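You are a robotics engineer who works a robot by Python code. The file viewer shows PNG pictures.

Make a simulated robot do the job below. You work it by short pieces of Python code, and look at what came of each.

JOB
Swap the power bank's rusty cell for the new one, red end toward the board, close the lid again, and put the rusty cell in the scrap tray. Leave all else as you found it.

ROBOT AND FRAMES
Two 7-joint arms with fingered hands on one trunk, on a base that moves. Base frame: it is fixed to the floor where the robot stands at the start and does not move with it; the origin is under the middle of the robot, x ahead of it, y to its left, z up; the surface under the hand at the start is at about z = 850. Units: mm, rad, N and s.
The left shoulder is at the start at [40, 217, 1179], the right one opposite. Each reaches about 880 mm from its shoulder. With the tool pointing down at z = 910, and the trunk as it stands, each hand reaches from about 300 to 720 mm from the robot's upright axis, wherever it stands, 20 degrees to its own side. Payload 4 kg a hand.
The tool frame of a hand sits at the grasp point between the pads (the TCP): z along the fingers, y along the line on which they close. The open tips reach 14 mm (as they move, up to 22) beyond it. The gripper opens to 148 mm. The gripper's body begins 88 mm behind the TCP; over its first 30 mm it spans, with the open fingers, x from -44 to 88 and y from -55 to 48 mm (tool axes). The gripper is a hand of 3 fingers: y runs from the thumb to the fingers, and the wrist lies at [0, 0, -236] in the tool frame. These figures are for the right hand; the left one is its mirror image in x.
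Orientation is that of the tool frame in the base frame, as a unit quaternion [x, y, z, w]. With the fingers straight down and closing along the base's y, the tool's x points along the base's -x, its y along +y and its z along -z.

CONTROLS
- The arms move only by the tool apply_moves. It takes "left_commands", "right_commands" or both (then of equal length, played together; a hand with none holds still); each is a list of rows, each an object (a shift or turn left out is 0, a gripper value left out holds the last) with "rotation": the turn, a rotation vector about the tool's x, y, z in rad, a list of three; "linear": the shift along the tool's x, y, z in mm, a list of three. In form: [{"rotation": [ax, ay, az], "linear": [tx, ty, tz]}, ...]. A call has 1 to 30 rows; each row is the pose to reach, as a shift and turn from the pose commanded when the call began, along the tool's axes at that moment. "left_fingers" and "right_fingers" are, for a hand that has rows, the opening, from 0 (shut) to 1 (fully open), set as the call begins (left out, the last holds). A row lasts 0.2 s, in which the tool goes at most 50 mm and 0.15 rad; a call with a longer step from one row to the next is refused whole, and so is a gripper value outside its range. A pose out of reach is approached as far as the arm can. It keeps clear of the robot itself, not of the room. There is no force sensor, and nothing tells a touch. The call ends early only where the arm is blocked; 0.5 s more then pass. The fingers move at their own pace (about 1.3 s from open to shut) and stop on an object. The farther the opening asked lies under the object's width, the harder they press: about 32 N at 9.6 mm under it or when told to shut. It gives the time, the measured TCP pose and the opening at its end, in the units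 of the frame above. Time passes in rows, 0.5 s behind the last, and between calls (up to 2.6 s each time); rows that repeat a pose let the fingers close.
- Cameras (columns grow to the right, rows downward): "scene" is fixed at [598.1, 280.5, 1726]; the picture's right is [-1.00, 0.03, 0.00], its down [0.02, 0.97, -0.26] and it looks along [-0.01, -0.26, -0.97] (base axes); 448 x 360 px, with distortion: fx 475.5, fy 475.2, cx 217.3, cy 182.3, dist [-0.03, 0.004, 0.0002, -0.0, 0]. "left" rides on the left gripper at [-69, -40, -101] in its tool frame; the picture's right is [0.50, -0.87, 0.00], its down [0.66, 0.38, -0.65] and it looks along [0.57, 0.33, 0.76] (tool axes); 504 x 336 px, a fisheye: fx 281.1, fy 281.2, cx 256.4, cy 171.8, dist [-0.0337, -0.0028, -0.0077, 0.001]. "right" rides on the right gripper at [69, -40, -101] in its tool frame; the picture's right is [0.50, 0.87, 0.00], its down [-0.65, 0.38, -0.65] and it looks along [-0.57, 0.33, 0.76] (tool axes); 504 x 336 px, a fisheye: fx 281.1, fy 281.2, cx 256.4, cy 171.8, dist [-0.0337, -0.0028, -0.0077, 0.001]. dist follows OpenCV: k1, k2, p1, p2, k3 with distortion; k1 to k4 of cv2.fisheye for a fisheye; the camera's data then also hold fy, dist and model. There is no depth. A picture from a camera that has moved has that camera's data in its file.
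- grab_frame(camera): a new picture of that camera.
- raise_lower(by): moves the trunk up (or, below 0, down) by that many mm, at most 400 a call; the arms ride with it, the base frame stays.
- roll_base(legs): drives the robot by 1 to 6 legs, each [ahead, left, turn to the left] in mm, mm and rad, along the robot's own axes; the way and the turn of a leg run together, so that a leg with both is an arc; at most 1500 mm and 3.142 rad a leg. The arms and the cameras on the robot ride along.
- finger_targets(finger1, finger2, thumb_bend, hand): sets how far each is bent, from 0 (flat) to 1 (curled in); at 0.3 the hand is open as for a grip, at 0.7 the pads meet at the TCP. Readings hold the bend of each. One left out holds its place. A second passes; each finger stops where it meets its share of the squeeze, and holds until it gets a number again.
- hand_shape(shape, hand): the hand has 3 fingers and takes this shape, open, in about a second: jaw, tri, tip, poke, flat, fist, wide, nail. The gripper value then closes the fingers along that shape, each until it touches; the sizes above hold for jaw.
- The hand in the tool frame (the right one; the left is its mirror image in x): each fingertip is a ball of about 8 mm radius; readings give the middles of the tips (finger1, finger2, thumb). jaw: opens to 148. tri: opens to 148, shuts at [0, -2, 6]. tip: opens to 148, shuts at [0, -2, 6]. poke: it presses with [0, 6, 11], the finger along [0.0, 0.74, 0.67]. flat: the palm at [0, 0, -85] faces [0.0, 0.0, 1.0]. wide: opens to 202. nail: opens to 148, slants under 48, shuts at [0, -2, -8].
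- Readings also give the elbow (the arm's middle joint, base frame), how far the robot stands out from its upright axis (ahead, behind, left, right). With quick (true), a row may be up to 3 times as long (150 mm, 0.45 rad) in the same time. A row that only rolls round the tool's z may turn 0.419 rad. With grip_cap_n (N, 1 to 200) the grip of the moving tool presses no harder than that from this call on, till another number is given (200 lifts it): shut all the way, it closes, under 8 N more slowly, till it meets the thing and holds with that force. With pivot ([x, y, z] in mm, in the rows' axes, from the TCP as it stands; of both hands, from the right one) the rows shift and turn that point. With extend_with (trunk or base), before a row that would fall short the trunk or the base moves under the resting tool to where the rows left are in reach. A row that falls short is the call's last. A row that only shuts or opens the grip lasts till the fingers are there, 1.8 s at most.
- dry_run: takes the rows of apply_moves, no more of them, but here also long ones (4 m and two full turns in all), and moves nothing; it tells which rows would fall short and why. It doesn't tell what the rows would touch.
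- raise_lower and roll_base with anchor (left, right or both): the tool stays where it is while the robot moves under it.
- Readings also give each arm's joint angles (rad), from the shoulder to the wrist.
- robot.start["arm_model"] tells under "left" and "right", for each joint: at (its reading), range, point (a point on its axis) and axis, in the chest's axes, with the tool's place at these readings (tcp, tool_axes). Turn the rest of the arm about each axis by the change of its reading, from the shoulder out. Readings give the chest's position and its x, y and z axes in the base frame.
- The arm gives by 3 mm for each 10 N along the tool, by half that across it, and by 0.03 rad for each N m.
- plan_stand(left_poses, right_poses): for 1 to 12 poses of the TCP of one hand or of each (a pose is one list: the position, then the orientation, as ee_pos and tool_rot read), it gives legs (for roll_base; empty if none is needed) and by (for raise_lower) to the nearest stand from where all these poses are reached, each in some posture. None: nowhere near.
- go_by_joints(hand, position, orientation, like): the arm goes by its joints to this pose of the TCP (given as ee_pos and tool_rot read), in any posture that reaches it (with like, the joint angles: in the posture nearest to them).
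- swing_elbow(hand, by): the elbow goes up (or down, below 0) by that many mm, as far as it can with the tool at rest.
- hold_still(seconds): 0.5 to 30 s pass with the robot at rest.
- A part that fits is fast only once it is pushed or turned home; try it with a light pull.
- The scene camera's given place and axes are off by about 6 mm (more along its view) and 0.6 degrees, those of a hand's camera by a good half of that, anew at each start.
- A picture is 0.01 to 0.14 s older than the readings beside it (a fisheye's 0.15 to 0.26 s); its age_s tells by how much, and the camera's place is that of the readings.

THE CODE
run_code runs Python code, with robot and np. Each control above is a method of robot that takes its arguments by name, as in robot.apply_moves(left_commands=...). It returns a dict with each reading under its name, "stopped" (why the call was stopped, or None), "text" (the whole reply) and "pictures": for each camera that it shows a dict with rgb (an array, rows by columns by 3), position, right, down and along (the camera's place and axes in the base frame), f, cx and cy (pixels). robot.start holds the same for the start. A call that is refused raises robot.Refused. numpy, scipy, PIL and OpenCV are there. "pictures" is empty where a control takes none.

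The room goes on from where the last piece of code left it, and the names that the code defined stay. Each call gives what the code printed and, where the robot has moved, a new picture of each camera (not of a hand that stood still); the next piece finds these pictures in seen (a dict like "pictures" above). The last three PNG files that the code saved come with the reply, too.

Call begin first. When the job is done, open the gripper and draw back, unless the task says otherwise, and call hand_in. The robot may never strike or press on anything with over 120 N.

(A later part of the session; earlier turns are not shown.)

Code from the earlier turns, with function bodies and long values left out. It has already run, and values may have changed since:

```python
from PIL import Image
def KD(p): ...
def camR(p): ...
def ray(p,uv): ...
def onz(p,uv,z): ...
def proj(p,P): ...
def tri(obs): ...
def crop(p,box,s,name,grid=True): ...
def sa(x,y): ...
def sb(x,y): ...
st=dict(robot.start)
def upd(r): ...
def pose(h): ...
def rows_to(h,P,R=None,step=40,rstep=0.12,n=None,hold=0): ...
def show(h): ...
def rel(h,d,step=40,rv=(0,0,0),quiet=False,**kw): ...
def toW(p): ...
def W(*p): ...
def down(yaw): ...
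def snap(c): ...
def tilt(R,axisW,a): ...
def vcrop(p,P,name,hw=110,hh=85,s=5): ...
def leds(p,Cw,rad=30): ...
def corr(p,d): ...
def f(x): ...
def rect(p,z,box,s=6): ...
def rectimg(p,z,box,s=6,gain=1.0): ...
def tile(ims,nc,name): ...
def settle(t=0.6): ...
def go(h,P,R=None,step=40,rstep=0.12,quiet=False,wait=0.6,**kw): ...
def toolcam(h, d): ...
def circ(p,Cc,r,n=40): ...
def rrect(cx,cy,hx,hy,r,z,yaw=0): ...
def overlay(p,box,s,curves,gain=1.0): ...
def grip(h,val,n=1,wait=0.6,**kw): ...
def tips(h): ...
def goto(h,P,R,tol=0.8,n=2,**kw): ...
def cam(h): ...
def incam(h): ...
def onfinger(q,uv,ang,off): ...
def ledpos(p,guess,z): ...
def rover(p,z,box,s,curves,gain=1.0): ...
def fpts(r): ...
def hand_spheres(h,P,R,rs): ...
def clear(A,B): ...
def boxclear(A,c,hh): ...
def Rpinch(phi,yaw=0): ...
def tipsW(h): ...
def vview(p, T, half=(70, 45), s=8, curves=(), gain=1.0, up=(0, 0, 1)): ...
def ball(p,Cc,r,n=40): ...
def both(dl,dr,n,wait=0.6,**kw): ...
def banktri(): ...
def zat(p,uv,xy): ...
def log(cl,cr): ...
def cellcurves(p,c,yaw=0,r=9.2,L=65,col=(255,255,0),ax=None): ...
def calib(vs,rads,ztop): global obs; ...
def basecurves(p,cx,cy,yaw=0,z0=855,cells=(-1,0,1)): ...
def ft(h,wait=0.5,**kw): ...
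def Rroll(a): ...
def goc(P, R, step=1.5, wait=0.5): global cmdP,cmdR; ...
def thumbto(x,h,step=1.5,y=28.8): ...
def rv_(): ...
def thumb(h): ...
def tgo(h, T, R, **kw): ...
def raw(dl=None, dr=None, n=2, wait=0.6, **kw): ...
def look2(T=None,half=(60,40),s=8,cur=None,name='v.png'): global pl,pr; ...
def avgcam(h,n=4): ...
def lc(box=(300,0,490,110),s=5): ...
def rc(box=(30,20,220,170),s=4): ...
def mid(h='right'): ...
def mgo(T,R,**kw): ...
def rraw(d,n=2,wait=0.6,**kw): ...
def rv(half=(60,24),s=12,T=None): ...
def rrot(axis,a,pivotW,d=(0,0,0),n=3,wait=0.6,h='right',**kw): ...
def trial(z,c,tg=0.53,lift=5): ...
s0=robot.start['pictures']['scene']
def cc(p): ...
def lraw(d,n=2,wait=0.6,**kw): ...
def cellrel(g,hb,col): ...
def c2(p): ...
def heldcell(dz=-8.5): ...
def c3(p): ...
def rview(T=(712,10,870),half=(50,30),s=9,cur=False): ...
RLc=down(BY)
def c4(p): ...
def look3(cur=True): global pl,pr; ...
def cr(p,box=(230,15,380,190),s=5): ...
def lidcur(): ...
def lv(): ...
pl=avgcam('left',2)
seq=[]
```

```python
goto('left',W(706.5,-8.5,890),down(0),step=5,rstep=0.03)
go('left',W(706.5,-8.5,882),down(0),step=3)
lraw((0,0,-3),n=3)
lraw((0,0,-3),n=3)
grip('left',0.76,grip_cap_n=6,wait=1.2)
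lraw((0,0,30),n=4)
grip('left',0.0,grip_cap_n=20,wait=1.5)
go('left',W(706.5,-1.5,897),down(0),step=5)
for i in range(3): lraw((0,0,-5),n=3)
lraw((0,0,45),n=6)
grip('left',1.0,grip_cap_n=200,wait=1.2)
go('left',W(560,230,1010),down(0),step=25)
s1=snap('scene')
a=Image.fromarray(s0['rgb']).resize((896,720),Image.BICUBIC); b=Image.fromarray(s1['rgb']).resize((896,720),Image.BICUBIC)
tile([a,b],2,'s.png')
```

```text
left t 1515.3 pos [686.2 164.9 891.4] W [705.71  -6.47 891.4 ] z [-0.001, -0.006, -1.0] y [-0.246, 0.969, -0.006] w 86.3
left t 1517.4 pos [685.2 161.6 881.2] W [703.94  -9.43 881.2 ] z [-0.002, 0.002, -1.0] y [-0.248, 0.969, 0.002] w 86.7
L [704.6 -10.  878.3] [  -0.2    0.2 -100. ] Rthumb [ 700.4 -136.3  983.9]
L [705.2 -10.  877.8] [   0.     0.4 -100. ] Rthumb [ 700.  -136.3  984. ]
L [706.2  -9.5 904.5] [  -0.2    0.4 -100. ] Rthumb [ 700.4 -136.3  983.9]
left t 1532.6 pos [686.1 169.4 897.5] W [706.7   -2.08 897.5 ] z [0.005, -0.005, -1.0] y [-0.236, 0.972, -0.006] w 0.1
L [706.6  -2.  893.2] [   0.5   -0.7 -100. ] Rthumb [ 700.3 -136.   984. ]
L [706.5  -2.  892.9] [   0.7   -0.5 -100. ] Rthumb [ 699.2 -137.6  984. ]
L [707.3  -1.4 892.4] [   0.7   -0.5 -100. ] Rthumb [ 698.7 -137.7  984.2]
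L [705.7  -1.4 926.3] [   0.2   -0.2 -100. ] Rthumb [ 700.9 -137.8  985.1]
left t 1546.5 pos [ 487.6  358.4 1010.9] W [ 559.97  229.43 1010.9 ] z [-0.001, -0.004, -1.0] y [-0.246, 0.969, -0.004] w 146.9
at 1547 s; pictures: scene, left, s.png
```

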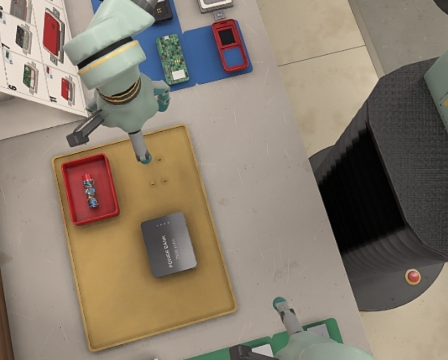

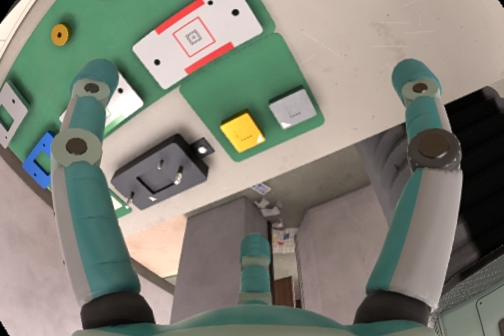

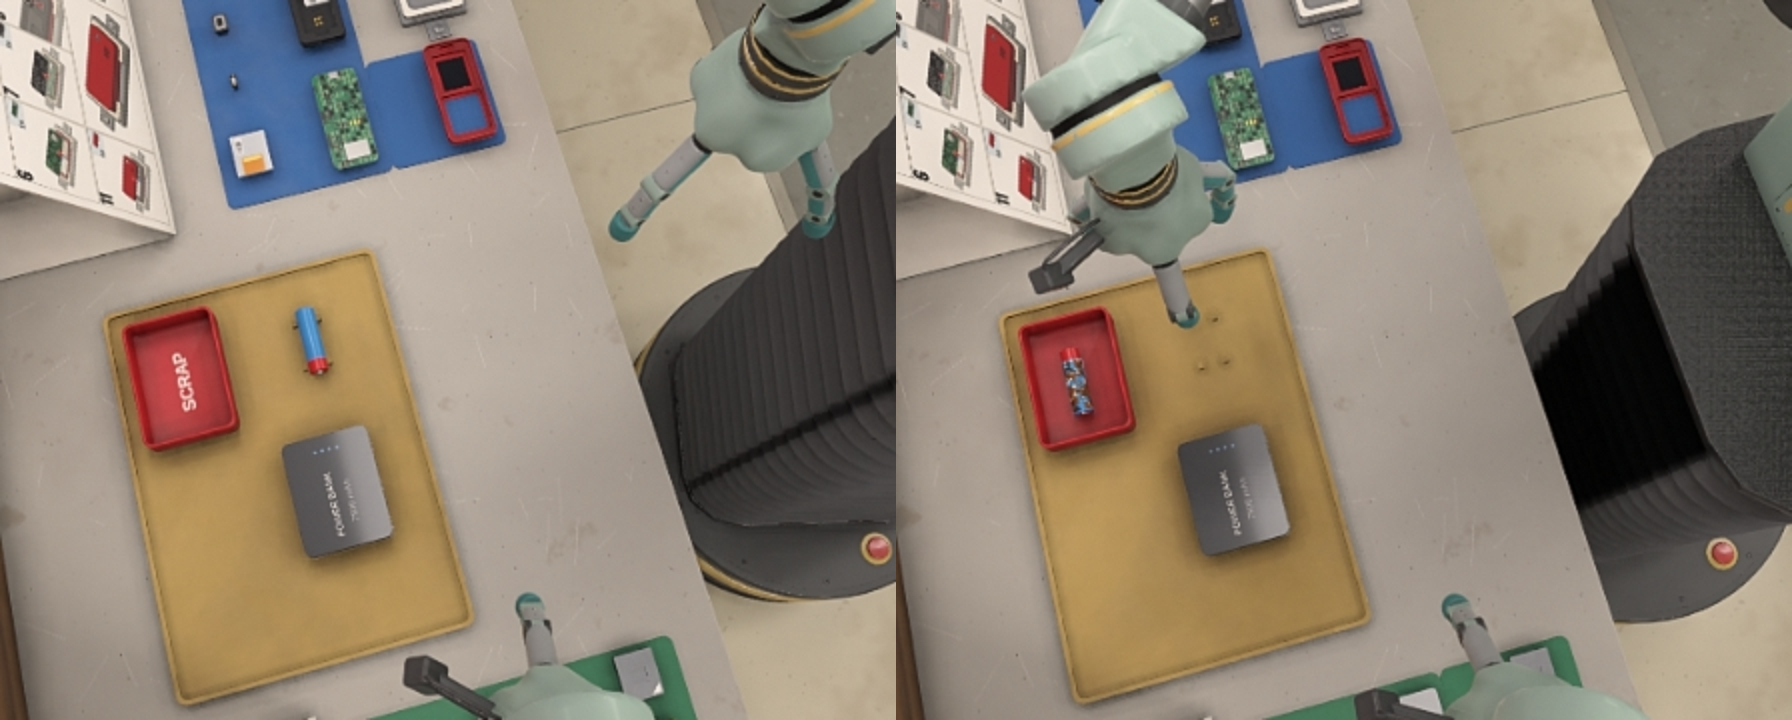

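```python
go('right',W(680,-60,990),down(1.4),step=20,rstep=0.12)
go('right',W(680,-10,970),down(-np.pi/6),step=20,rstep=0.12)
Rk2=tilt(down(-np.pi/6),(0,1,0),-0.5)
rows=rows_to('right',W(670,-2,905),Rk2,10,0.06); print(robot.dry_run(right_commands=rows)['text'][:200])
go('right',W(670,-2,905),Rk2,step=10,rstep=0.06)
pk=avgcam('right',3)
vview(pk,W(690,-2,865),(70,32),11,(),1.3).save('v.png')
```

```text
right t 1551.3 pos [673.5 104.6 991. ] W [678.76 -61.89 991.  ] z [0.004, -0.004, -1.0] y [-0.997, -0.075, -0.004] w 89.0
right t 1555.8 pos [662.5 156.8 970.7] W [680.75  -8.58 970.7 ] z [-0.004, 0.001, -1.0] y [0.273, 0.962, -0.001] w 89.0
every row is in reach
right fingertips at the last pose, as now bent (base frame): [[621.0, 199.0, 886.0], [699.0, 171.0, 924.0], [643.0, 110.0, 886.0]]
right t 1558.7 pos [651.3 159.9 905.2] W [670.64  -2.85 905.2 ] z [0.469, 0.116, -0.876] y [0.221, 0.944, 0.244] w 89.0
at 1559 s; pictures: scene, right, v.png
```

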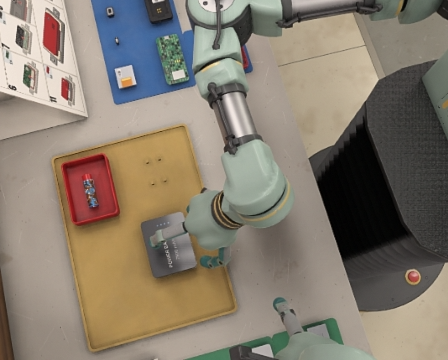

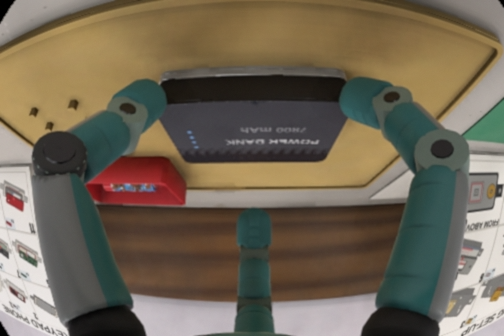

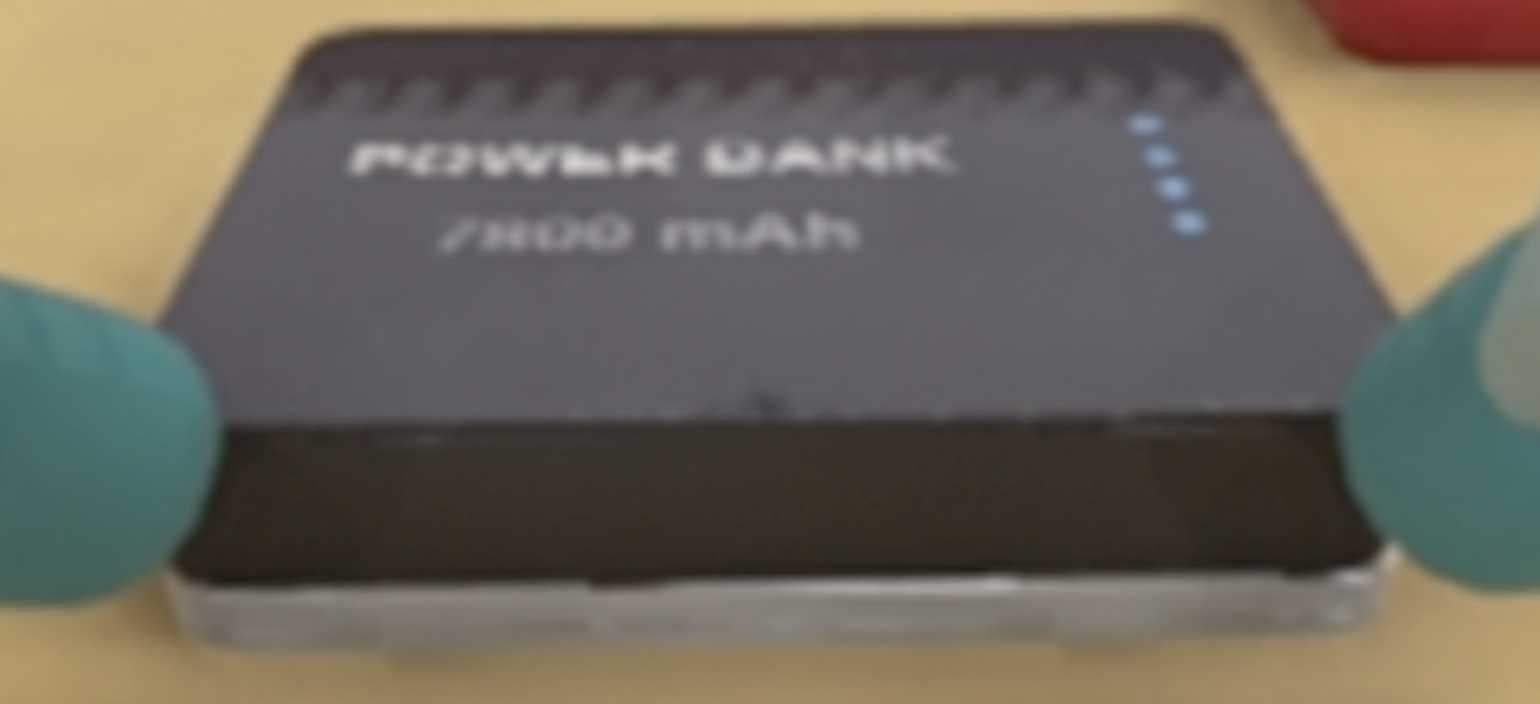

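```python
go('right',W(650,-10,960),Rk2,step=12)
go('right',W(540,-170,1020),down(0),step=25,rstep=0.08)
grip('right',1.0,grip_cap_n=200,wait=1.5)
go('left',W(500,240,1030),down(0),step=25)
settle(2)
s1=snap('scene')
a=Image.fromarray(s0['rgb']).resize((896,720),Image.BICUBIC); b=Image.fromarray(s1['rgb']).resize((896,720),Image.BICUBIC)
tile([a,b],2,'s.png')
```

```text
right t 1560.8 pos [632.2 147.9 959.4] W [649.19  -9.86 959.4 ] z [0.467, 0.121, -0.876] y [0.212, 0.947, 0.244] w 89.0
right t 1564.5 pos [ 566.9  -34.7 1021. ] W [ 541.55 -171.17 1021.  ] z [-0.003, -0.004, -1.0] y [-0.24, 0.971, -0.003] w 89.0
left t 1568.9 pos [ 428.7  353.8 1030.7] W [ 501.71  239.25 1030.7 ] z [-0.003, 0.008, -1.0] y [-0.246, 0.969, 0.008] w 146.9
at 1571 s; pictures: scene, right, left, s.png
```

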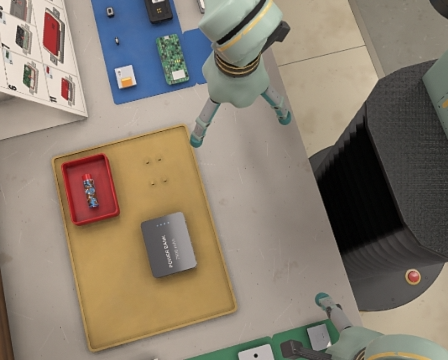

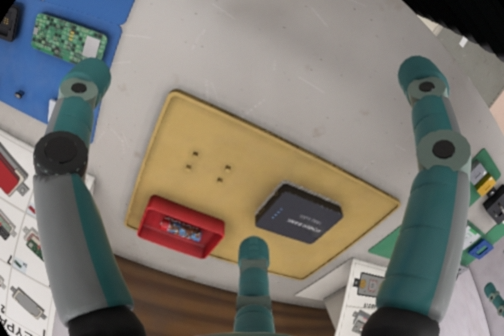

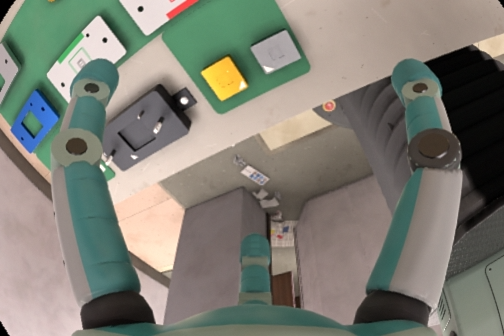

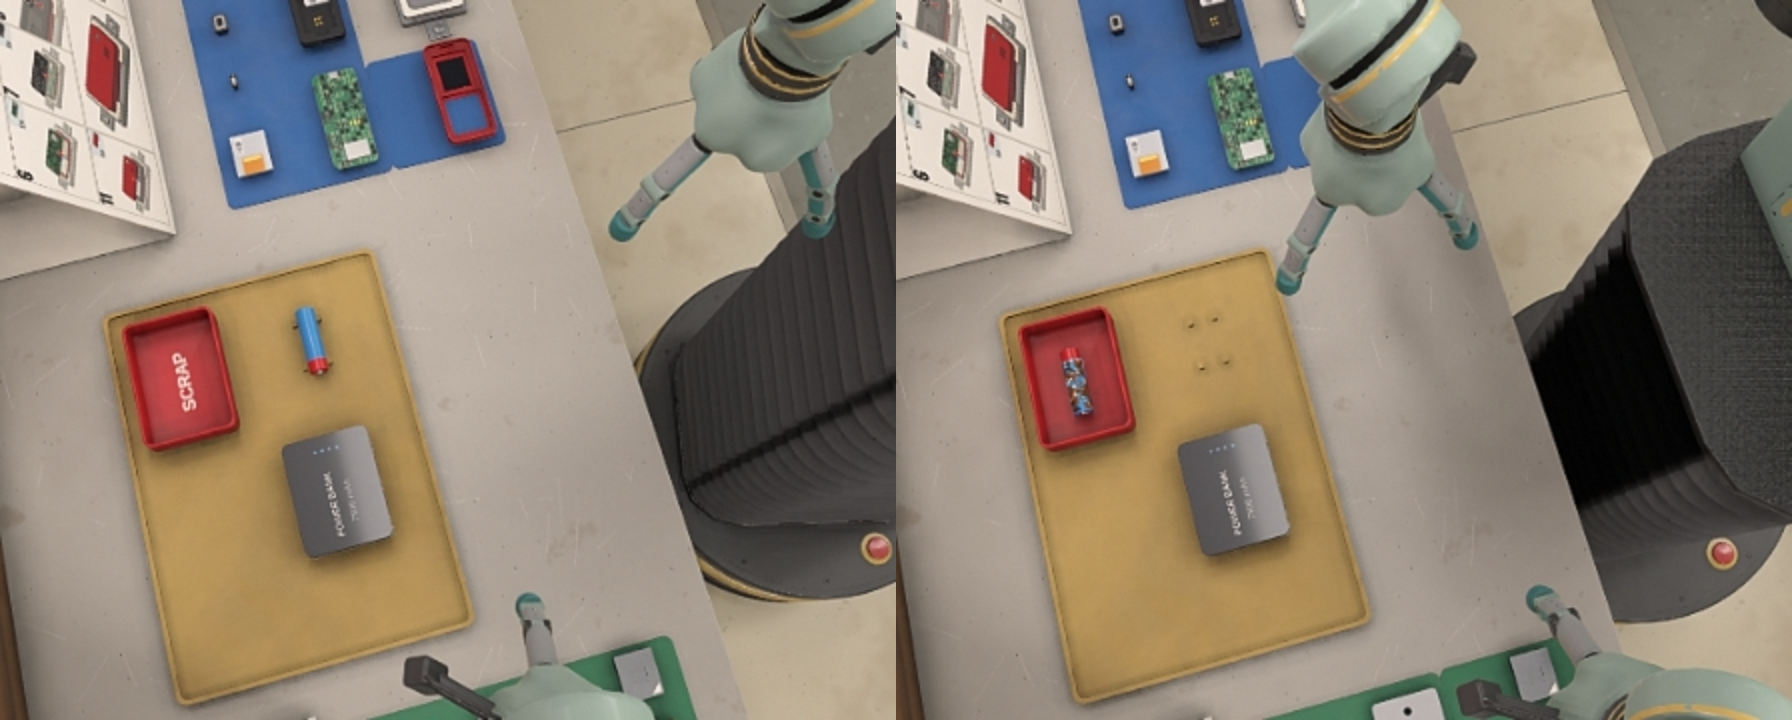

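Request:
hand_in()

```text
Handed in.
```

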